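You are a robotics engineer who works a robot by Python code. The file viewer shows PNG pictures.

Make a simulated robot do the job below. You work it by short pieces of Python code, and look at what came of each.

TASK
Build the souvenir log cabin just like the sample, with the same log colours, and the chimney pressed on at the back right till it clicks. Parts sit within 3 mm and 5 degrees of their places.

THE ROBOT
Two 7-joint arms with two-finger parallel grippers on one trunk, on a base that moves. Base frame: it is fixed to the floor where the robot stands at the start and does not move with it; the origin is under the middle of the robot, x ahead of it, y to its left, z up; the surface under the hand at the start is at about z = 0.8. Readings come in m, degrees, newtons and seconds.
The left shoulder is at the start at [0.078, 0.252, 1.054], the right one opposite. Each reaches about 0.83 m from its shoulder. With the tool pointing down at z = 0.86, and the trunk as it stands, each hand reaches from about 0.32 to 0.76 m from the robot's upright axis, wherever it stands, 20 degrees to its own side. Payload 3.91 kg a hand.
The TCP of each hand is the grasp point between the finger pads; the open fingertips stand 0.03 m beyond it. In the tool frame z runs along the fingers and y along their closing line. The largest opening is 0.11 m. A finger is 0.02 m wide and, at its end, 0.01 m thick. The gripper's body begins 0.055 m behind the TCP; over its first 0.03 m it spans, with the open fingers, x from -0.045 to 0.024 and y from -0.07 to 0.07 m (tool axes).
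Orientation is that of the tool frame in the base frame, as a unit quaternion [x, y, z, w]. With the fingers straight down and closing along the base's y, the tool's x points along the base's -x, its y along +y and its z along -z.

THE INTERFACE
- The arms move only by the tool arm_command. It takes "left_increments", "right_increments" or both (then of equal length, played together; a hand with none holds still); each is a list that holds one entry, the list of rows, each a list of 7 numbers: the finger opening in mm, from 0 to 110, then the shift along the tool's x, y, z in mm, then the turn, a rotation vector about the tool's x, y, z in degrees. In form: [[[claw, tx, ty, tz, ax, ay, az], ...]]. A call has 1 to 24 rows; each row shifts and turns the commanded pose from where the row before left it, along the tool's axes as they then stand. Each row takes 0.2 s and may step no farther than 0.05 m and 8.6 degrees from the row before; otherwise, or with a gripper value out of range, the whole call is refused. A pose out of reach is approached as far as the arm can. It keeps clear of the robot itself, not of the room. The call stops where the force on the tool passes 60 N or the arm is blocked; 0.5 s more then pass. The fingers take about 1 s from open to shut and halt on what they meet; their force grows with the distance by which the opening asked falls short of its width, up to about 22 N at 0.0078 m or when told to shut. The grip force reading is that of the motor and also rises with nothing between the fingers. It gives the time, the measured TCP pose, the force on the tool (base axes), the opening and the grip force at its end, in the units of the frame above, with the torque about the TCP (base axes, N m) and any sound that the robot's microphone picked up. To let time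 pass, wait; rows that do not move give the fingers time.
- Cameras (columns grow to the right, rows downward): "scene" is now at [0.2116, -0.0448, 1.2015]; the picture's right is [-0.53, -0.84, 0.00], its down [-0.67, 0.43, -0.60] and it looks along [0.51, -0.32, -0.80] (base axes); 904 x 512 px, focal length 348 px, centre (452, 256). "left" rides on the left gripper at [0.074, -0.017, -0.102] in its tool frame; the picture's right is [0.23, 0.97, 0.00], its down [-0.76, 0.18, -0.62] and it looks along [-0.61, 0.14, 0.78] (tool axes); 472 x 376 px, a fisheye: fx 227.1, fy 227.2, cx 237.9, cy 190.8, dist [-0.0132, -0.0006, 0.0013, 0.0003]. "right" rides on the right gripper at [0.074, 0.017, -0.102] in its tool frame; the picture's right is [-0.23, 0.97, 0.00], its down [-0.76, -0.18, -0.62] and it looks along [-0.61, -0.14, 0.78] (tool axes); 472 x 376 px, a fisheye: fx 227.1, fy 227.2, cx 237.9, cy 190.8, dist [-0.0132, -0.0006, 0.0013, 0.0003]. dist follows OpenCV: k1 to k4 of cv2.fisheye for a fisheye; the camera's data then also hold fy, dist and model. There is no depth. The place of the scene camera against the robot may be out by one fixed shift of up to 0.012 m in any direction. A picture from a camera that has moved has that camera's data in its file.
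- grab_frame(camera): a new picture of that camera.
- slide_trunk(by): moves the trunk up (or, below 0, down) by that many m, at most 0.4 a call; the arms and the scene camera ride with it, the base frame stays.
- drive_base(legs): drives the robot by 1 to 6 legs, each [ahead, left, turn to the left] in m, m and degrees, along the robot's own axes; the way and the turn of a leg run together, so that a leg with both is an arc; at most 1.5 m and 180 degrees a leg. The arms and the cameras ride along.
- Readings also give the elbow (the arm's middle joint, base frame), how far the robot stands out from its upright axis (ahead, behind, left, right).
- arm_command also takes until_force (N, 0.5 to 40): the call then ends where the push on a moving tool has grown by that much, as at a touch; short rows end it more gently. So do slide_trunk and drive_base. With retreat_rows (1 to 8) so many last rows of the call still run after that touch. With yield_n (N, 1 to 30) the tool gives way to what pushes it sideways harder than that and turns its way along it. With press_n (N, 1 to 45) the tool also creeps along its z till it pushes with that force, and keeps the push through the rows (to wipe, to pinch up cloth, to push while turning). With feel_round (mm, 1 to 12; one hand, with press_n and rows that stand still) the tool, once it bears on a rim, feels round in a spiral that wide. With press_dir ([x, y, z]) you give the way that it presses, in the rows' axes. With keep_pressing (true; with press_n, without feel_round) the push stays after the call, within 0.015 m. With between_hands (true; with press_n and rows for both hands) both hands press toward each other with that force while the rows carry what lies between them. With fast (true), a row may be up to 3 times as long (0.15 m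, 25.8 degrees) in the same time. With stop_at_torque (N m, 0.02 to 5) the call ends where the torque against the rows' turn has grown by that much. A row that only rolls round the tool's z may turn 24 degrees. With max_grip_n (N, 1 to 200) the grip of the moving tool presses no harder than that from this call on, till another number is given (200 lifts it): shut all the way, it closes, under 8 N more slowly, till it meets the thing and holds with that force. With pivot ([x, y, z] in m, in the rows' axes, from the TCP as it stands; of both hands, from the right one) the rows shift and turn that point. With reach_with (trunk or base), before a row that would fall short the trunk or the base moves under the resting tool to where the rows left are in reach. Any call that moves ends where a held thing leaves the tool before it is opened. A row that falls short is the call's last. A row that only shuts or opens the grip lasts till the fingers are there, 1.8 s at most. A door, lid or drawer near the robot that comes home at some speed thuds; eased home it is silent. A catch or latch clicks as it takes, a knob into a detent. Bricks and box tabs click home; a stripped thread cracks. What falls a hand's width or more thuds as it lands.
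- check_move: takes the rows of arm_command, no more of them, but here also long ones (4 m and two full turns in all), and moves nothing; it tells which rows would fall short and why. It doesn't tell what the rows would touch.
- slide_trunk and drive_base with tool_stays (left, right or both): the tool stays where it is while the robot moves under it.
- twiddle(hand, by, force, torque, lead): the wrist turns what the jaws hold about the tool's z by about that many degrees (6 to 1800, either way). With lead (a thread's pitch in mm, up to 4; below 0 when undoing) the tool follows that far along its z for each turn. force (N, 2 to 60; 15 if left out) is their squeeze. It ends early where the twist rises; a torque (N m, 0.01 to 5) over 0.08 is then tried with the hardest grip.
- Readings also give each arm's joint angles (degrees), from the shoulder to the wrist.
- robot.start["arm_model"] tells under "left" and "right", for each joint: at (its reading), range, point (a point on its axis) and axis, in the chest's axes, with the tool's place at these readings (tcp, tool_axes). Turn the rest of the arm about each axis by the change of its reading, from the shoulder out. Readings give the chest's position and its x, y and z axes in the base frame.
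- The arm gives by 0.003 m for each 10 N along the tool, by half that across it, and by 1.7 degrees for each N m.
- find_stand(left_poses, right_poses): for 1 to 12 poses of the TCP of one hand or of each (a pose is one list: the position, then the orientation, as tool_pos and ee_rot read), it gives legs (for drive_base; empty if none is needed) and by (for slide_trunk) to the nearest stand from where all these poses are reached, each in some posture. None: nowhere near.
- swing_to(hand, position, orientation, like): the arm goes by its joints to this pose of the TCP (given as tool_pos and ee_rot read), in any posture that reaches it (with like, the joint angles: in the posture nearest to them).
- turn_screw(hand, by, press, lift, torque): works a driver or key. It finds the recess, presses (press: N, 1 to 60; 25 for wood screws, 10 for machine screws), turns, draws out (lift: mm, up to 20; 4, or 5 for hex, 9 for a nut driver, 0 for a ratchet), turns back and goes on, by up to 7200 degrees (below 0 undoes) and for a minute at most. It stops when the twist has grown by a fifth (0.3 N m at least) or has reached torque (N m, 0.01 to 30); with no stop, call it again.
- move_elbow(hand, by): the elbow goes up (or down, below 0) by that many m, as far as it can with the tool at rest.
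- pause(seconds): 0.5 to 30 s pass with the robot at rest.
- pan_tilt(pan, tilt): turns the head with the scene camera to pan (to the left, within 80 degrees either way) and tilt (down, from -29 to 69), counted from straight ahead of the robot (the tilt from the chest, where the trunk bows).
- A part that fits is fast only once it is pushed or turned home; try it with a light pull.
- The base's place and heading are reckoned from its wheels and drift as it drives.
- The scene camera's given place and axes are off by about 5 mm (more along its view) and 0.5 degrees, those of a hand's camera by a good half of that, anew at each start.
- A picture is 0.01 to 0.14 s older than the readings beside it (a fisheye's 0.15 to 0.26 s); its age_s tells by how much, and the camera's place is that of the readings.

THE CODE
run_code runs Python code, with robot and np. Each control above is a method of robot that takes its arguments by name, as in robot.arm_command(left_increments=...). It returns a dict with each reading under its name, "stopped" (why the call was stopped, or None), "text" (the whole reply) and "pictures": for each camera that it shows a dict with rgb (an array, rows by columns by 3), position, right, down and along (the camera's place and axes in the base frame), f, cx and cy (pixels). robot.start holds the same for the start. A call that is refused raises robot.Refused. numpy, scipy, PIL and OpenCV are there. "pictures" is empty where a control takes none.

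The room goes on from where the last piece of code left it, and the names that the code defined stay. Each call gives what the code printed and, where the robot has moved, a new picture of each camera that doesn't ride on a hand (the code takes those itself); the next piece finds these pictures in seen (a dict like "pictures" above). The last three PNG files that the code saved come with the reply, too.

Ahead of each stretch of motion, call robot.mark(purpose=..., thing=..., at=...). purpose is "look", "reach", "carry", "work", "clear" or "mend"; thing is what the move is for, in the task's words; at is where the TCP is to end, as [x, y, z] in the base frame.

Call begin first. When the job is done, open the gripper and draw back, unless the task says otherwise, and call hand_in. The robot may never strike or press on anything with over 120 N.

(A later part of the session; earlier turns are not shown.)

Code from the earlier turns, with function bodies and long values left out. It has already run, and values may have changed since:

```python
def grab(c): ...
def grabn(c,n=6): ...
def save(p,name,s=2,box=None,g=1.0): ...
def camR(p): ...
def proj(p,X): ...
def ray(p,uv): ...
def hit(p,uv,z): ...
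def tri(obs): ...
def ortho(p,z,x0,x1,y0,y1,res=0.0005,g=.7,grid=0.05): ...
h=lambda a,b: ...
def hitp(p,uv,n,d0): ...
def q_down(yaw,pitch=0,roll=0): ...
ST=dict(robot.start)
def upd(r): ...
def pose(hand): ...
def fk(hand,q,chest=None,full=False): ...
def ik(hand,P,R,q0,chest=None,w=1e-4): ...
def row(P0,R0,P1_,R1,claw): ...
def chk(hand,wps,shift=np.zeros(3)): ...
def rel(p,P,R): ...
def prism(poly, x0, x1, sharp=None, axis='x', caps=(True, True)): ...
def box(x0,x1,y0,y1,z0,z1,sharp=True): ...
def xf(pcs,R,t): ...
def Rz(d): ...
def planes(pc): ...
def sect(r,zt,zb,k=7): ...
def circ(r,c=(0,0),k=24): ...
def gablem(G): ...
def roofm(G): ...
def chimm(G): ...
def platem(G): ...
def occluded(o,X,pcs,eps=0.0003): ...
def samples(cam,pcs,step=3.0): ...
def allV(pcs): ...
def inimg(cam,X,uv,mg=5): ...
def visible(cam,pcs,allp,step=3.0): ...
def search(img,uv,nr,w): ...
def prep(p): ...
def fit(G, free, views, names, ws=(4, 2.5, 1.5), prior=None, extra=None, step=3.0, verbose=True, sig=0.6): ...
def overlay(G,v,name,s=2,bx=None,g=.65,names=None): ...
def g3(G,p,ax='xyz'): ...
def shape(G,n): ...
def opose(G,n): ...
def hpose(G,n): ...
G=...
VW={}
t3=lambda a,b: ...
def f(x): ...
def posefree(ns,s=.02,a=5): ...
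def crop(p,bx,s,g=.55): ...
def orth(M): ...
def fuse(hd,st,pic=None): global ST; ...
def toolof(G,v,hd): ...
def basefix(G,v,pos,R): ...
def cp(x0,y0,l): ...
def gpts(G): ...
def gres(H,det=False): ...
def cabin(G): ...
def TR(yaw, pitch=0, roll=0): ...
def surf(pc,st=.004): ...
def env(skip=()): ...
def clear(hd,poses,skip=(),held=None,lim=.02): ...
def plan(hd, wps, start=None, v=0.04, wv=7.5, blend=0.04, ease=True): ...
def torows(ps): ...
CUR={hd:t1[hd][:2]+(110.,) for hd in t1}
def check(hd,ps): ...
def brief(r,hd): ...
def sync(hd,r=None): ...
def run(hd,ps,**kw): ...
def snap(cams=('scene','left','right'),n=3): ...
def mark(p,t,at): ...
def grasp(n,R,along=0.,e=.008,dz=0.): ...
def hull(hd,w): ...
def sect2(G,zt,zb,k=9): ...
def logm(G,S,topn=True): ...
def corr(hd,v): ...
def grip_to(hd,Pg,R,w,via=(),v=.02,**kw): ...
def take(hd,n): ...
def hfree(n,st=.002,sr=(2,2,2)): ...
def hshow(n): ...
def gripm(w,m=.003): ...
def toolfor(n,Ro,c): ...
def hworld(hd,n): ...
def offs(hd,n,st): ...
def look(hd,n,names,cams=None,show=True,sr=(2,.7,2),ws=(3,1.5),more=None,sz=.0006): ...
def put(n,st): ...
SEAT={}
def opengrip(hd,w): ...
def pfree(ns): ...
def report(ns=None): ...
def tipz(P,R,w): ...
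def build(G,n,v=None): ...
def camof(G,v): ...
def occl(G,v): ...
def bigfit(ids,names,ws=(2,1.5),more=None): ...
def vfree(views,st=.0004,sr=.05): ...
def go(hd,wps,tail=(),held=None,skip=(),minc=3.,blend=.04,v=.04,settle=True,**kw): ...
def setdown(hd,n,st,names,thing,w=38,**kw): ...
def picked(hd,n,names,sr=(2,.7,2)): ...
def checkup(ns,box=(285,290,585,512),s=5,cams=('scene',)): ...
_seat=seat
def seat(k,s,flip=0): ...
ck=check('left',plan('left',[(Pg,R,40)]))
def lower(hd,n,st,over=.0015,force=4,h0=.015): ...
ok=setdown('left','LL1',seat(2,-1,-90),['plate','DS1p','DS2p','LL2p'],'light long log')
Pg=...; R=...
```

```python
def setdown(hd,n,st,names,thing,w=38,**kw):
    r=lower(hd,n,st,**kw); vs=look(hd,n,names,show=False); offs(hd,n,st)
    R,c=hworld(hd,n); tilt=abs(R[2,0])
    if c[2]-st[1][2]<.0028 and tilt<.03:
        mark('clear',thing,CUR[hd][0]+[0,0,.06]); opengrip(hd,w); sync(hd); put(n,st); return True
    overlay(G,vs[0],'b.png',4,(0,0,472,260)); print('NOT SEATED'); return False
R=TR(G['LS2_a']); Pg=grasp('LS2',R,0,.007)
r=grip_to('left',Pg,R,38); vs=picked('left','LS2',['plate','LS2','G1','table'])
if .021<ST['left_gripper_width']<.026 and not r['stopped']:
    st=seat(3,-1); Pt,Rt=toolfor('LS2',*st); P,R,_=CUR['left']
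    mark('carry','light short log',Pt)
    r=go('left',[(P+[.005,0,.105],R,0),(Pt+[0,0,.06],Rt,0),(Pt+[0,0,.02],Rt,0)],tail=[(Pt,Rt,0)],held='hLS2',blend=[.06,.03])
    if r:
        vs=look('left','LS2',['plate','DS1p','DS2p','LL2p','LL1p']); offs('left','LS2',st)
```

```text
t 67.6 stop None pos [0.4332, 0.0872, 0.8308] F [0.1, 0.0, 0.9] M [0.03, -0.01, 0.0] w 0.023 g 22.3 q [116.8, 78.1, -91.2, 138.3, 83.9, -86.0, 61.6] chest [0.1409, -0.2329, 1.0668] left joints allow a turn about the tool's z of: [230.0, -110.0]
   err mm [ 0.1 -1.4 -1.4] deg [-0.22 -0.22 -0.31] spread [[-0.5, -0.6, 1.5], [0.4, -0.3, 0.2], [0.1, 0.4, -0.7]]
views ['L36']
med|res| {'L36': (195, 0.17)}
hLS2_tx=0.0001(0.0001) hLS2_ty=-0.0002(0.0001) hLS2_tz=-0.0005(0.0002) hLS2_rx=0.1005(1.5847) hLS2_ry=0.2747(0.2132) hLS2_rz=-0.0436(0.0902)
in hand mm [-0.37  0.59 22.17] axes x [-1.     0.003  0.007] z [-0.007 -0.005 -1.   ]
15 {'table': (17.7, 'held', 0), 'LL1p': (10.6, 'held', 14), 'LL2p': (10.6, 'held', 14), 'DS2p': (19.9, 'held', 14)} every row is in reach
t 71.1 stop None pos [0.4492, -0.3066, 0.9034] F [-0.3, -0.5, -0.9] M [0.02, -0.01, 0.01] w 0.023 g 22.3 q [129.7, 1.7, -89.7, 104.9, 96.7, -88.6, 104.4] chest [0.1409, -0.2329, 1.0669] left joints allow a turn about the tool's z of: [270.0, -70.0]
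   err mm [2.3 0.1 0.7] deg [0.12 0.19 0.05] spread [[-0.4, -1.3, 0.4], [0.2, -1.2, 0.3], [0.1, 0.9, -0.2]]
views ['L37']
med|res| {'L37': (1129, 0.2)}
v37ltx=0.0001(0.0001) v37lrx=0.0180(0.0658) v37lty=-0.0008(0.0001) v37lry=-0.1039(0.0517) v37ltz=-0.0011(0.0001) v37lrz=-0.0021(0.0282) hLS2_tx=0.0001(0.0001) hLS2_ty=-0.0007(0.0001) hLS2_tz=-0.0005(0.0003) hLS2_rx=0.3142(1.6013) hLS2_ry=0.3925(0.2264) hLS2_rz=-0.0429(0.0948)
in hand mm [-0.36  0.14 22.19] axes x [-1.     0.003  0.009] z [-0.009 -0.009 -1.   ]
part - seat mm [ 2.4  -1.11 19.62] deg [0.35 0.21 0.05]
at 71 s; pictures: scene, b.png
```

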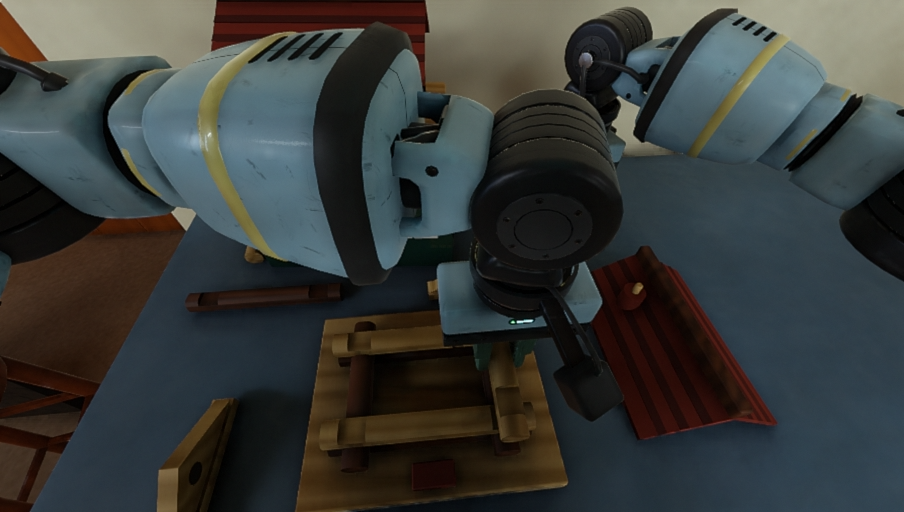

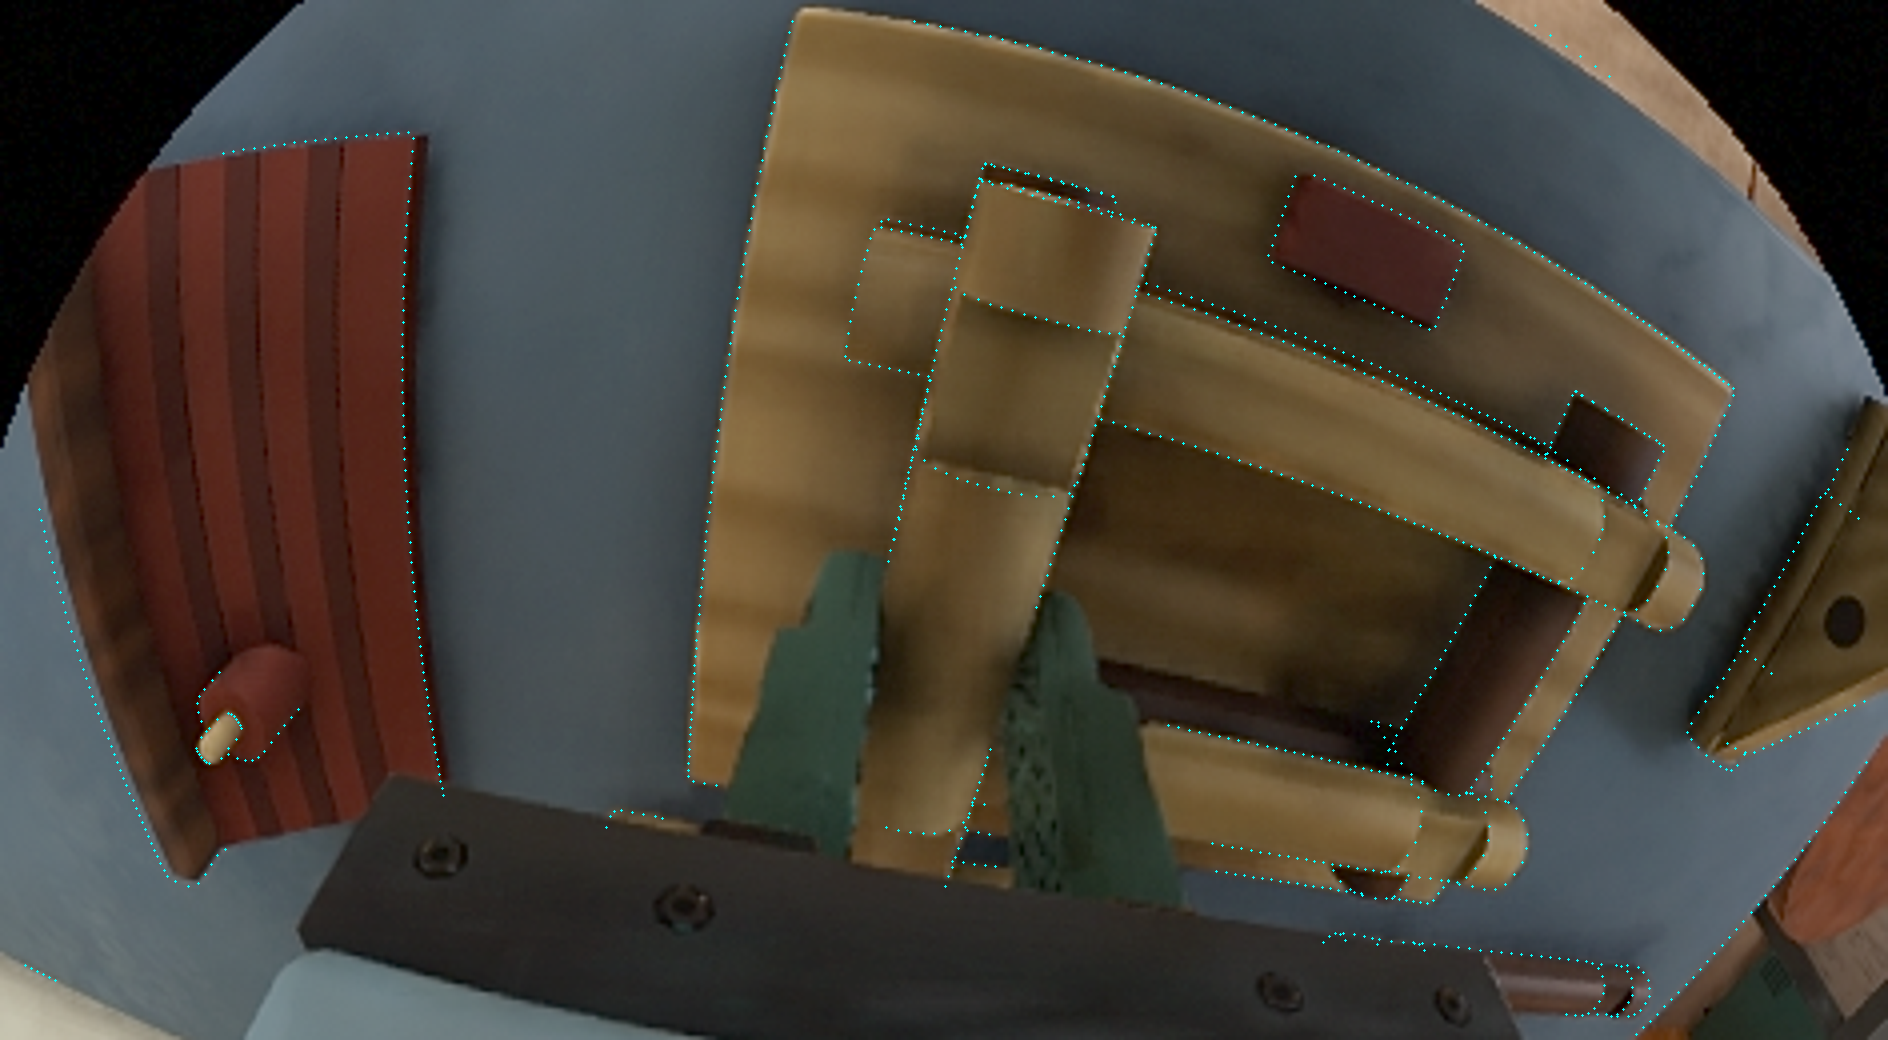

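```python
G['hLS2_rx']=0;G['hLS2_ry']=0
ok=setdown('left','LS2',seat(3,-1),['plate','DS1p','DS2p','LL2p','LL1p'],'light short log')
for roll in(15,16,17,18):
    for al in(.012,.018):
        R=TR(G['LS1_a'],0,roll); Pg=grasp('LS1',R,al,.003)
        print(roll,al,round(tipz(Pg,R,32)*1000,1),clear('left',[(Pg,R,32)]))
```

```text
part - seat mm [ 2.4  -1.11 19.62] deg [ 0.04 -0.19  0.05]
t 73.3 stop stopped in row 8 (left hand): the force on the tool changed by as much as was asked; the commanded pose now lies on the row's line, as far along as the tool got pos [0.447, -0.3045, 0.8837] F [0.3, -1.2, 0.4] M [0.0, 0.0, 0.03] w 0.023 g 22.3 q [128.0, 1.8, -91.4, 105.8, 94.5, -87.3, 105.1] chest [0.1408, -0.2329, 1.0669] left joints allow a turn about the tool's z of: [270.0, -70.0] stopped in row 8 (left hand): the force on the tool changed by as much as was asked; the commanded pose now lies on the row's line, as far along as the tool got
   err mm [-0.1  0.6  2.4] deg [ 0.   -0.14  0.06] spread [[-0.2, -1.0, 1.4], [0.3, 0.0, 0.4], [0.0, 0.4, -0.7]]
views ['L38']
med|res| {'L38': (1183, 0.21)}
v38ltx=0.0000(0.0001) v38lrx=-0.0483(0.0522) v38lty=-0.0008(0.0001) v38lry=-0.0499(0.0537) v38ltz=-0.0008(0.0001) v38lrz=-0.0468(0.0261) hLS2_tx=0.0001(0.0001) hLS2_ty=-0.0006(0.0001) hLS2_tz=-0.0003(0.0003) hLS2_rx=0.4034(1.5744) hLS2_ry=0.4677(0.2156) hLS2_rz=-0.0018(0.0975)
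in hand mm [-0.37  0.21 22.35] axes x [-1.     0.004  0.01 ] z [-0.01  -0.011 -1.   ]
part - seat mm [ 0.03 -0.17 -0.08] deg [0.35 0.29 0.06]
t 73.8 stop None pos [0.447, -0.3045, 0.8837] F [-0.9, -0.5, 0.0] M [0.0, -0.03, 0.01] w 0.0383 g 0.0 q [128.0, 1.8, -91.4, 105.9, 94.5, -87.3, 105.1] chest [0.1409, -0.2329, 1.0669] left joints allow a turn about the tool's z of: [270.0, -70.0]
15 0.012 3.1 {'table': (3.1, 'tip', 0), 'ped': (1.0, 'rail', 0), 'LS1': (3.6, 'tip', 0)}
15 0.018 3.1 {'table': (3.1, 'tip', 0), 'ped': (1.8, 'rail', 0), 'LS1': (3.6, 'tip', 0)}
16 0.012 2.7 {'table': (2.7, 'tip', 0), 'ped': (2.6, 'rail', 0), 'LS1': (3.5, 'tip', 0)}
16 0.018 2.7 {'table': (2.7, 'tip', 0), 'ped': (3.5, 'rail', 0), 'LS1': (3.5, 'tip', 0)}
17 0.012 2.3 {'table': (2.3, 'tip', 0), 'ped': (4.2, 'rail', 0), 'LS1': (3.4, 'tip', 0)}
17 0.018 2.3 {'table': (2.3, 'tip', 0), 'ped': (5.1, 'rail', 0), 'LS1': (3.4, 'tip', 0)}
18 0.012 2.0 {'table': (2.0, 'tip', 0), 'ped': (5.9, 'rail', 0), 'LS1': (3.4, 'tip', 0)}
18 0.018 2.0 {'table': (2.0, 'tip', 0), 'ped': (6.7, 'rail', 0), 'LS1': (3.4, 'tip', 0)}
at 74 s; pictures: scene
```

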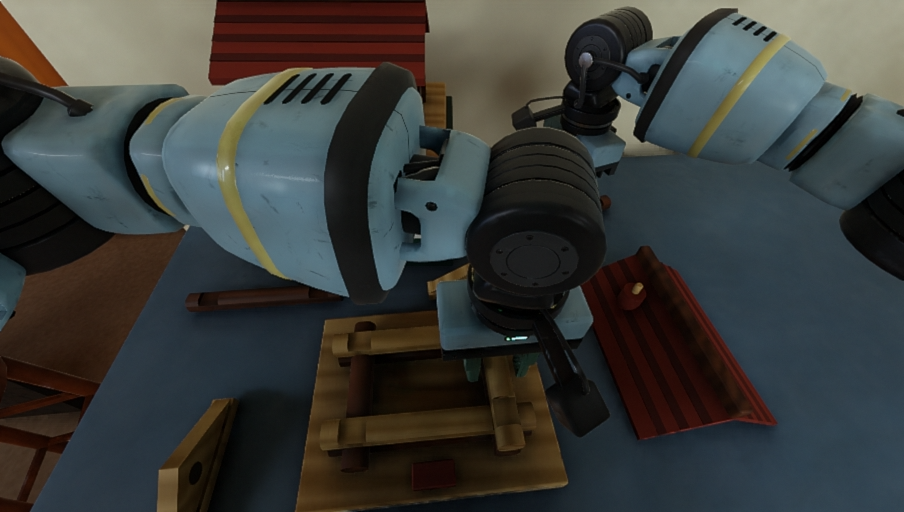

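```python
R=TR(G['LS1_a'],0,17); Pg=grasp('LS1',R,.016,.003); back=R.apply([0,0,-1]); P,R0,_=CUR['left']
mark('reach','light short log',Pg)
r=go('left',[(P+[0,0,.06],R0,38),([.54,.06,.94],R,36),(Pg+back*.08,R,32),(Pg+back*.03,R,32)],tail=[(Pg,R,32)],blend=[.03,.1,.03])
if r:
    checkup(['LS2p','LL1p','LL2p']); vs=look('left',None,['LS1','DL1','table'],more=posefree(['LS1'],.0005,.3))
```

```text
19 {'DS2p': (25.6, 'tip', 0), 'LL1p': (28.1, 'tip', 0), 'LL2p': (28.8, 'tip', 0), 'LS2p': (8.3, 'tip', 0), 'ped': (13.5, 'rail', 18), 'LS1': (16.6, 'tip', 18)} every row is in reach
t 78.2 stop None pos [0.7467, 0.0414, 0.8636] F [0.4, 0.4, -0.3] M [0.01, -0.01, 0.0] w 0.0321 g 0.0 q [117.7, 34.7, -81.5, 57.6, 98.8, -84.8, 26.3] chest [0.1408, -0.2328, 1.0668] left joints allow a turn about the tool's z of: [190.0, -150.0]
   err mm [-0.4 -0.1 -0.6] deg [-0.11 -0.16  0.01] spread [[-0.6, -1.0, 0.9], [-0.3, 0.5, 0.7], [0.3, 0.3, -0.6]]
views ['S39']
LS2p off mm [-0.8  0.3  2.2] deg [-0.   0.4 -0. ]
LL1p off mm [-0.4 -0.4  1.9] deg [ 0.4  0.  -0.4]
LL2p off mm [-0.7 -0.4  2.5] deg [-0.2 -0.  -0. ]
views ['L40']
med|res| {'L40': (267, 0.15)}
v40ltx=0.0005(0.0005) v40lrx=0.0156(0.1336) v40lty=0.0008(0.0003) v40lry=-0.0371(0.1223) v40ltz=-0.0004(0.0002) v40lrz=-0.0302(0.1047) LS1_x=0.7325(0.0004) LS1_y=0.0228(0.0003) LS1_a=4.3102(0.1239)
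at 78 s; pictures: scene, a.png, b.png
```

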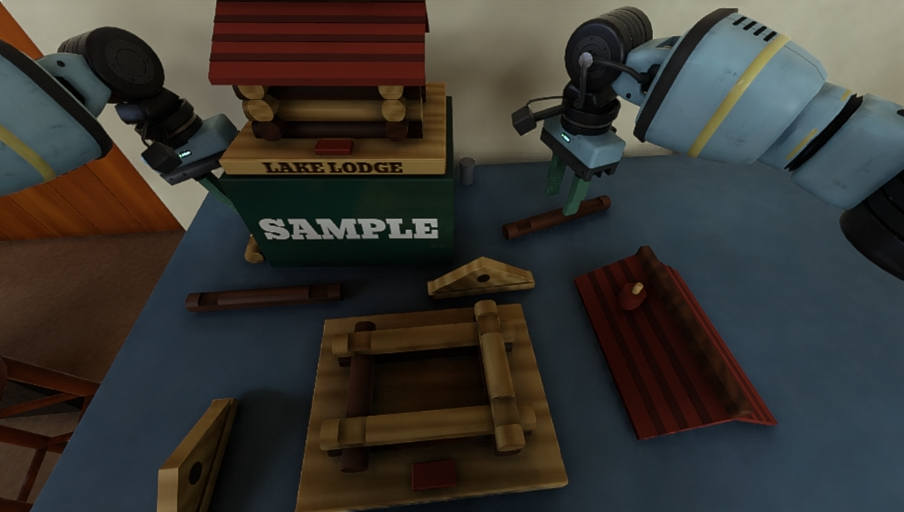

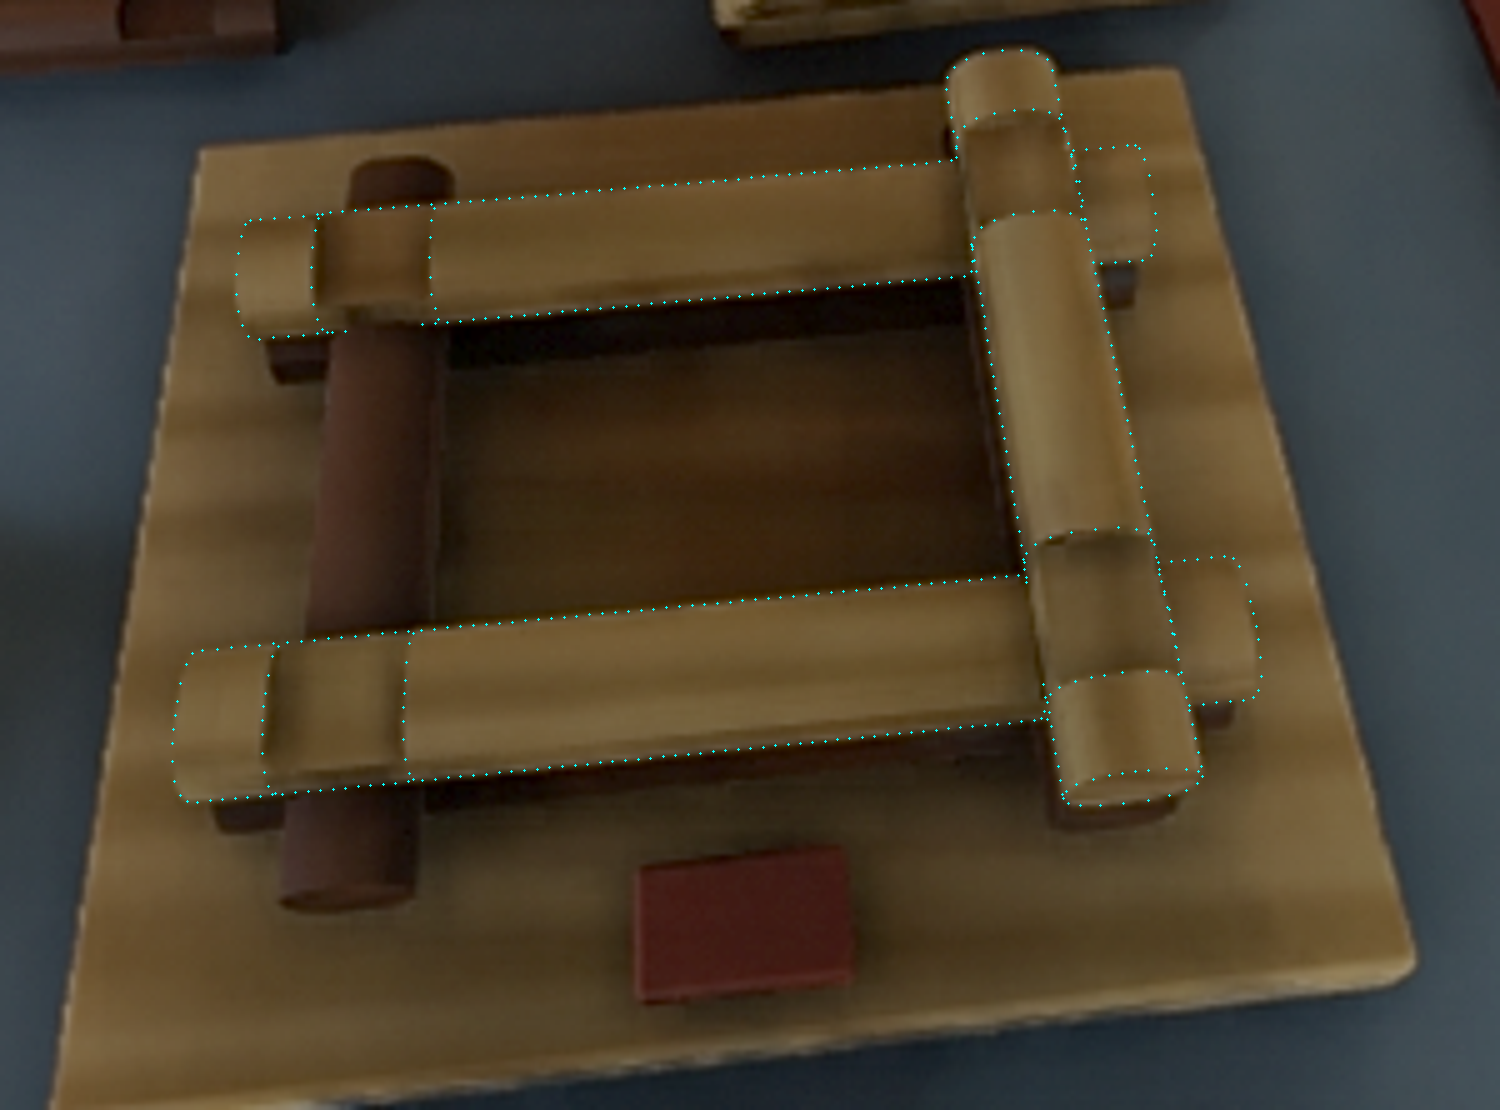

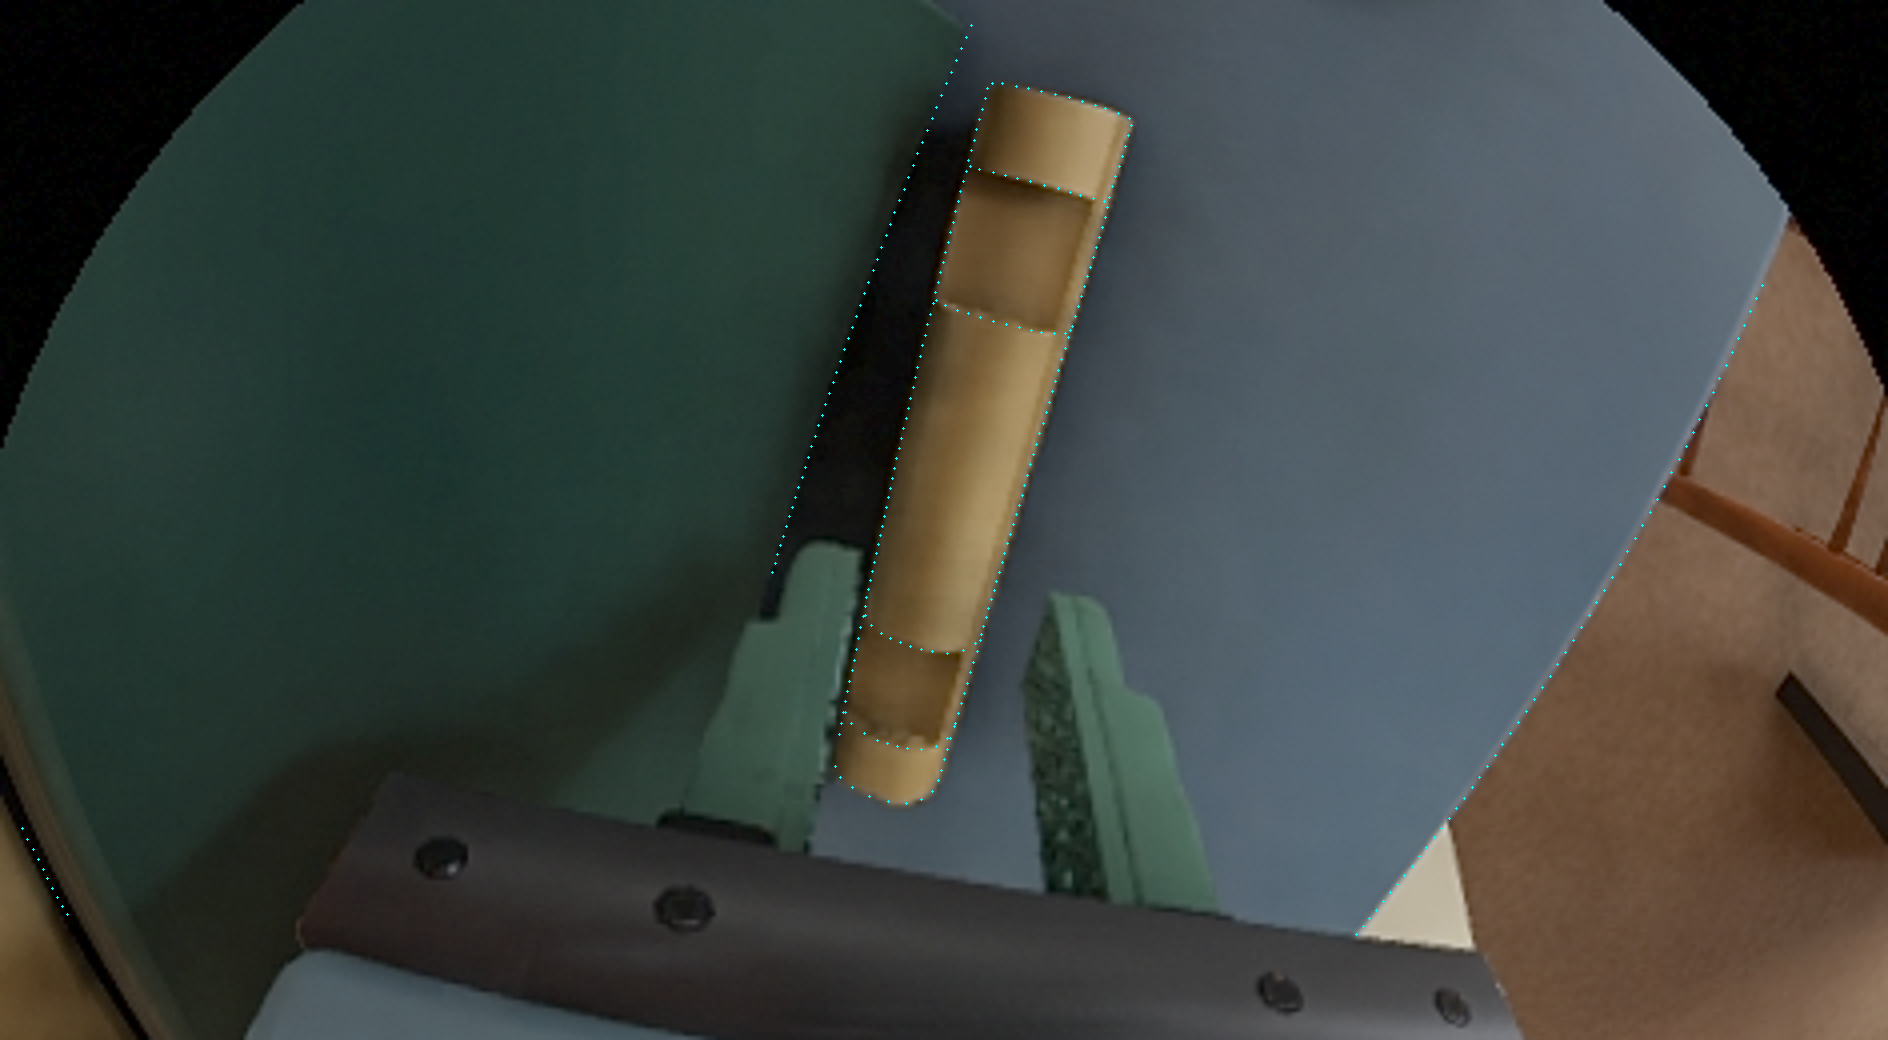

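```python
def reseat(ns):
    for n in ns:
        R,c=SEAT[n]; G[n+'_x'],G[n+'_y']=c[:2]; G[n+'_z']+=c[2]-opose(G,n)[1][2]; G[n+'_p']=0.
def checkup(ns,box=(285,270,585,512),s=5,vs=None):
    vs=vs or snap(('scene',)); reseat(ns)
    fit(G,{**vfree(vs,.001,.1),**posefree(ns,.002,1)},vs,['plate','table']+list(SEAT),ws=(2,1.5),step=2,verbose=False); report(ns)
    overlay(G,vs[0],'a.png',s,box,names=ns); return vs
checkup(['LS2p','LL1p','LL2p'],vs=[VW['S39']]); import os; os.remove('a.png')
R=TR(G['LS1_a'],0,17); Pg=grasp('LS1',R,.016,.003)
r=run('left',plan('left',[(Pg,R,32)],v=.012),until_force=5)
if np.linalg.norm(CUR['left'][0]-Pg)<.0025:
    opengrip('left',0); sync('left'); vs=picked('left','LS1',['LS1','table'],sr=(5,.7,2))
    if .021<ST['left_gripper_width']<.026 and hpose(G,'hLS1')[1][2]<.0295:
        st=seat(3,1); Pt,Rt=toolfor('LS1',*st); P,R,_=CUR['left']
        mark('carry','light short log',Pt)
        r=go('left',[(P+[0,.03,.085],R,0),([.53,.04,.945],R,0),(Pt+[0,0,.06],Rt,0),(Pt+[0,0,.02],Rt,0)],tail=[(Pt,Rt,0)],held='hLS1',blend=[.04,.06,.025],v=.035)
        if r:
            vs=look('left','LS1',['plate','DS1p','DS2p','LL2p','LL1p','LS2p'],sr=(4,1,2)); offs('left','LS1',st)
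```

```text
LS2p off mm [-0.1 -0.1  0. ] deg [0.  0.  0.1]
LL1p off mm [0. 0. 0.] deg [ 0.   0.  -0.5]
LL2p off mm [0.5 0.1 0. ] deg [0. 0. 0.]
t 79.8 stop None pos [0.7481, 0.031, 0.8368] F [1.1, 1.8, 2.2] M [0.05, -0.04, 0.01] w 0.0321 g 0.3 q [115.2, 33.3, -81.5, 56.8, 97.7, -82.8, 26.3] chest [0.1406, -0.2328, 1.0668] left joints allow a turn about the tool's z of: [190.0, -150.0]
   err mm [-0.5 -1.1  1.8] deg [ 0.    0.23 -0.02] spread [[-0.4, -0.7, 0.9], [0.8, 0.1, 0.1], [0.0, 0.3, -0.4]]
t 80.3 stop None pos [0.746, 0.0302, 0.8357] F [0.1, 1.0, 3.0] M [0.06, 0.03, 0.02] w 0.0238 g 21.5 q [115.1, 33.4, -81.5, 56.9, 97.6, -82.7, 26.4] chest [0.1407, -0.2329, 1.0668] left joints allow a turn about the tool's z of: [190.0, -150.0]
views ['L41']
med|res| {'L41': (215, 0.11)}
hLS1_tx=0.0000(0.0001) hLS1_ty=-0.0000(0.0001) hLS1_tz=-0.0002(0.0002) hLS1_rx=-0.7069(1.8582) hLS1_ry=0.2042(0.2330) hLS1_rz=0.0229(0.0668)
in hand mm [15.74  0.02 27.76] axes x [-1.     0.004 -0.   ] z [-0.001 -0.278 -0.961]
17 {'table': (14.8, 'held', 0), 'ped': (9.6, 'rail', 0), 'LL1p': (10.6, 'held', 16), 'LL2p': (10.8, 'held', 16), 'DS1p': (19.9, 'held', 16)} every row is in reach
t 84.2 stop None pos [0.459, -0.1599, 0.9067] F [0.1, -0.1, -0.3] M [0.0, -0.06, 0.0] w 0.0238 g 22.0 q [122.4, 37.5, -82.7, 129.4, 93.5, -79.4, 93.4] chest [0.1417, -0.2323, 1.0669] left joints allow a turn about the tool's z of: [260.0, -80.0]
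   err mm [ 0.2 -2.8  0.6] deg [-0.12  0.13  0.13] spread [[0.7, -0.5, 1.1], [-0.4, -0.1, -0.8], [-0.2, 0.2, -0.3]]
views ['L42']
med|res| {'L42': (1068, 0.19)}
v42ltx=-0.0001(0.0001) v42lrx=0.0433(0.0743) v42lty=0.0009(0.0001) v42lry=-0.0901(0.0589) v42ltz=0.0003(0.0001) v42lrz=-0.0020(0.0305) hLS1_tx=0.0000(0.0001) hLS1_ty=-0.0000(0.0001) hLS1_tz=-0.0002(0.0002) hLS1_rx=0.5797(1.9804) hLS1_ry=0.1792(0.2347) hLS1_rz=-0.0281(0.0670)
in hand mm [15.72 -0.01 27.79] axes x [-1.     0.003 -0.   ] z [-0.001 -0.299 -0.954]
part - seat mm [ 0.09 -1.98 20.96] deg [1.21 0.05 0.07]
at 84 s; pictures: scene, b.png
```

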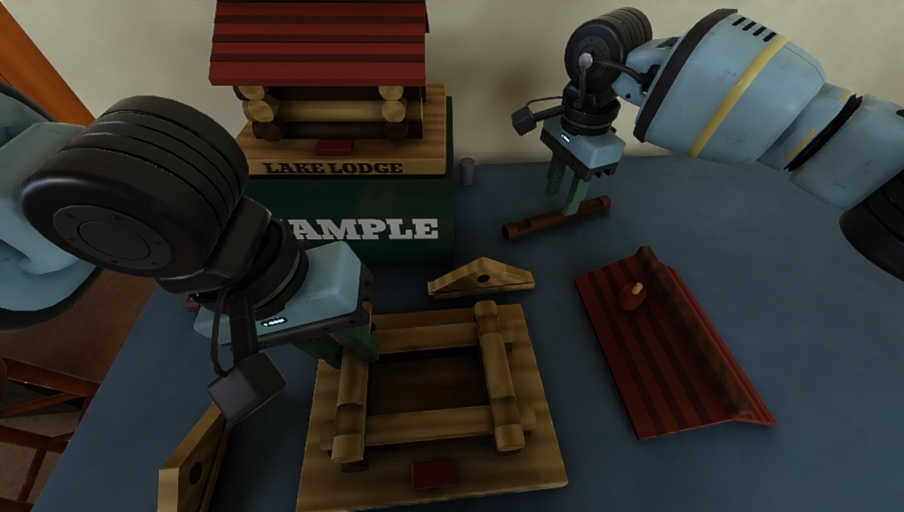

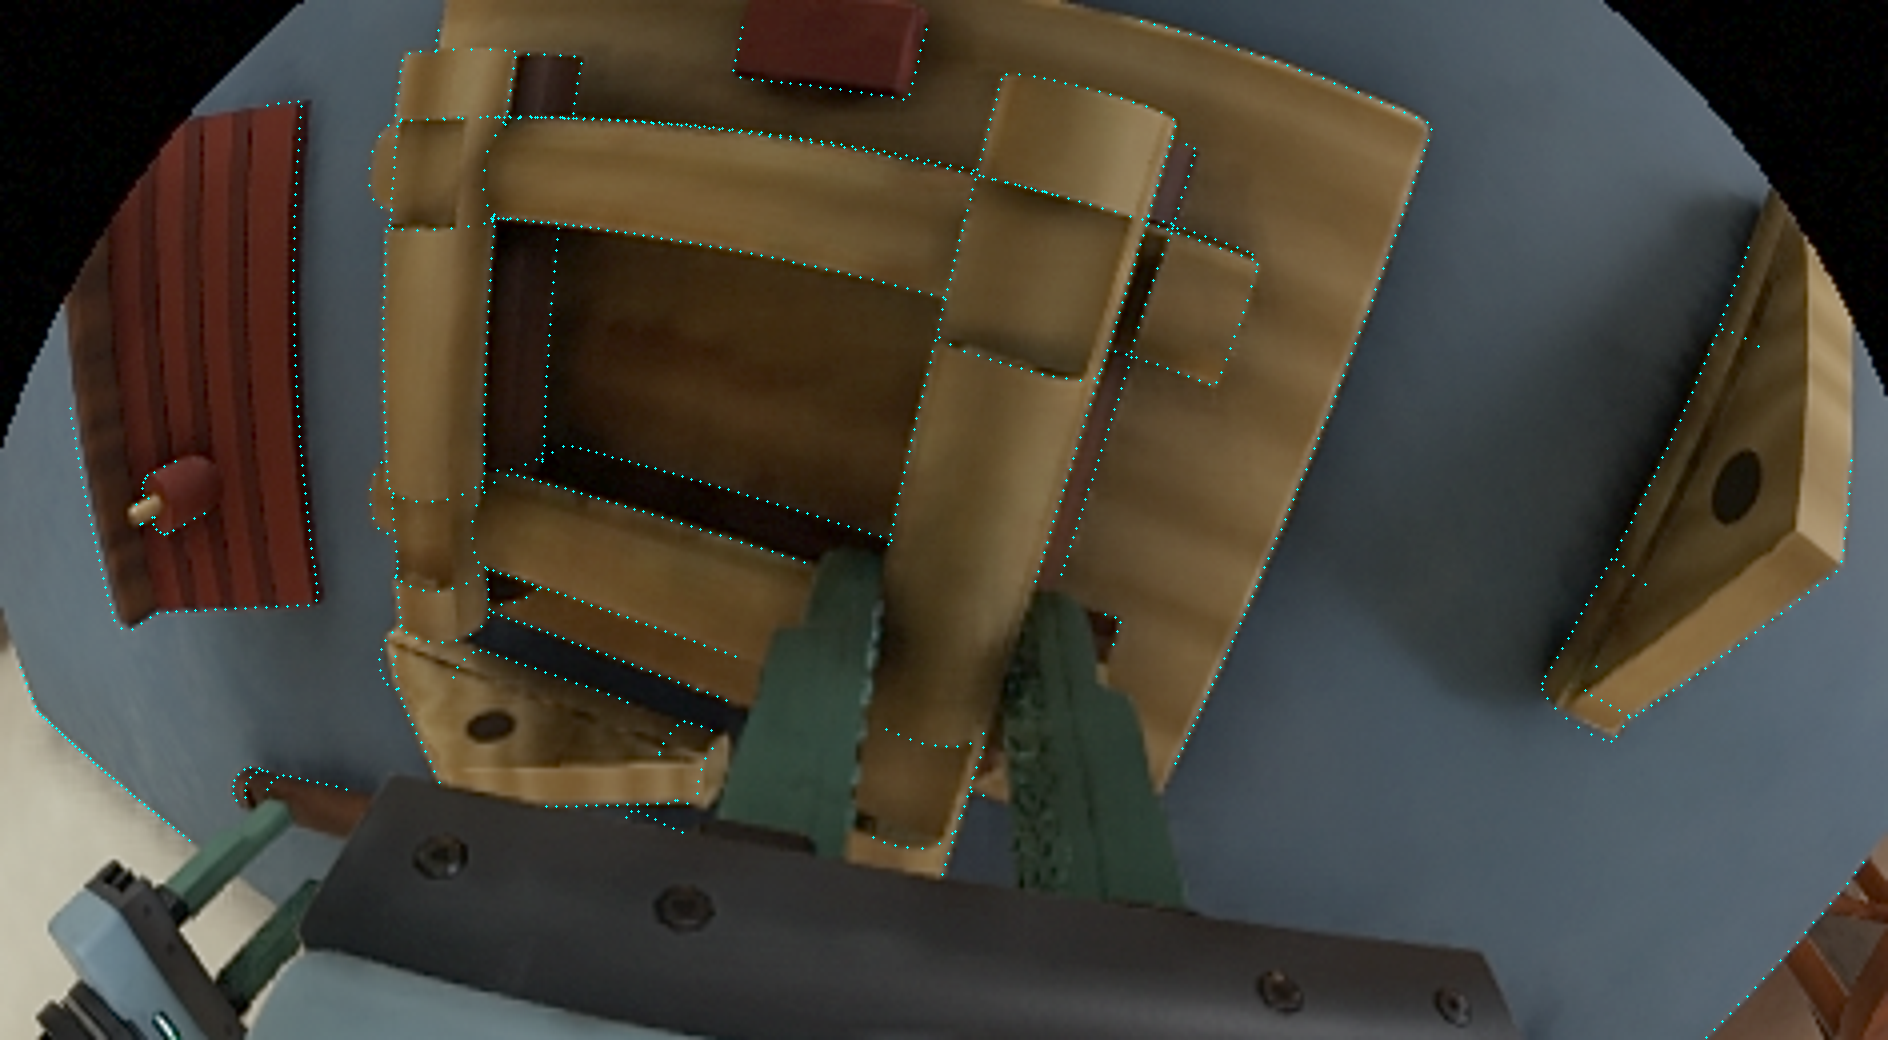

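```python
G['hLS1_rx']=0;G['hLS1_ry']=0
ok=setdown('left','LS1',seat(3,1),['plate','DS1p','DS2p','LL2p','LL1p','LS2p'],'light short log')
if ok:
    R=TR(G['DL1_a']-180,0,-5); Pg=grasp('DL1',R,.012,.006); back=R.apply([0,0,-1]); P,R0,_=CUR['left']
    print(clear('left',[(Pg,R,38)]))
    mark('reach','dark long log',Pg)
    r=go('left',[(P+R0.apply([0,0,-.06]),R0,38),(Pg+back*.10+[-.015,0,0],R,38),(Pg+back*.035,R,38)],tail=[(Pg,R,38)],blend=[.03,.03],minc=7)
    if r:
        checkup(['LS1p','LS2p']); vs=look('left',None,['DL1','table','plate','G1'],more=posefree(['DL1'],.001,.5))
```

```text
part - seat mm [ 0.09 -1.98 20.96] deg [ 0.63 -0.14  0.07]
t 86.5 stop stopped in row 8 (left hand): the force on the tool changed by as much as was asked; the commanded pose now lies on the row's line, as far along as the tool got pos [0.4602, -0.1581, 0.8879] F [-0.5, -0.4, 0.2] M [0.01, 0.08, 0.03] w 0.0238 g 22.2 q [120.8, 38.5, -84.9, 129.9, 90.8, -77.2, 92.7] chest [0.1417, -0.2323, 1.0664] left joints allow a turn about the tool's z of: [260.0, -80.0] stopped in row 8 (left hand): the force on the tool changed by as much as was asked; the commanded pose now lies on the row's line, as far along as the tool got
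   err mm [1.  0.  3.1] deg [0.16 0.04 0.18] spread [[0.2, -1.1, 0.6], [-0.1, -1.5, -0.5], [-0.1, 0.9, -0.2]]
views ['L43']
med|res| {'L43': (1114, 0.17)}
v43ltx=-0.0005(0.0001) v43lrx=-0.2718(0.0616) v43lty=0.0006(0.0001) v43lry=-0.1365(0.0492) v43ltz=-0.0014(0.0001) v43lrz=-0.0864(0.0257) hLS1_tx=0.0000(0.0001) hLS1_ty=-0.0001(0.0001) hLS1_tz=-0.0002(0.0002) hLS1_rx=-0.8357(1.4452) hLS1_ry=0.1772(0.2161) hLS1_rz=-0.0360(0.0693)
in hand mm [15.71 -0.06 27.78] axes x [-1.     0.003 -0.   ] z [-0.001 -0.276 -0.961]
part - seat mm [0.54 0.51 0.28] deg [-0.95  0.06  0.08]
t 87.0 stop None pos [0.4602, -0.1581, 0.8879] F [0.3, -0.5, 0.1] M [0.01, -0.02, -0.03] w 0.0378 g 0.0 q [120.8, 38.5, -84.9, 129.9, 90.8, -77.2, 92.7] chest [0.1418, -0.2323, 1.0664] left joints allow a turn about the tool's z of: [260.0, -80.0]
{'table': (3.7, 'tip', 0), 'ped': (8.1, 'rail', 0), 'DL1': (6.8, 'tip', 0)}
17 {'DS1p': (26.2, 'tip', 0), 'LL2p': (15.1, 'tip', 0), 'LS1p': (11.9, 'tip', 0), 'ped': (11.2, 'rail', 16), 'DL1': (21.8, 'tip', 16)} every row is in reach
t 90.8 stop None pos [0.5804, -0.0113, 0.8658] F [-0.2, 0.1, -0.6] M [0.01, 0.01, 0.03] w 0.0378 g 0.0 q [118.0, 48.4, -83.8, 111.8, 83.9, -91.3, -26.0] chest [0.1416, -0.2317, 1.0639] left joints allow a turn about the tool's z of: [140.0, -200.0]
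   err mm [-0.6 -1.2 -2.6] deg [-0.34  0.26 -0.04] spread [[0.5, 0.8, -0.0], [-0.7, -0.1, 0.6], [-0.0, -0.3, -0.1]]
views ['S44']
LS1p off mm [ 0.8 -0.1  0. ] deg [0.  0.  0.2]
LS2p off mm [-0.1 -0.2  0. ] deg [0.  0.  0.2]
views ['L45']
med|res| {'L45': (353, 0.29)}
v45ltx=0.0004(0.0004) v45lrx=0.4606(0.1035) v45lty=0.0007(0.0003) v45lry=-0.3329(0.0792) v45ltz=0.0020(0.0003) v45lrz=-0.0386(0.1037) DL1_x=0.5872(0.0004) DL1_y=-0.0237(0.0003) DL1_a=91.0689(0.1311)
at 91 s; pictures: scene, a.png, b.png
```

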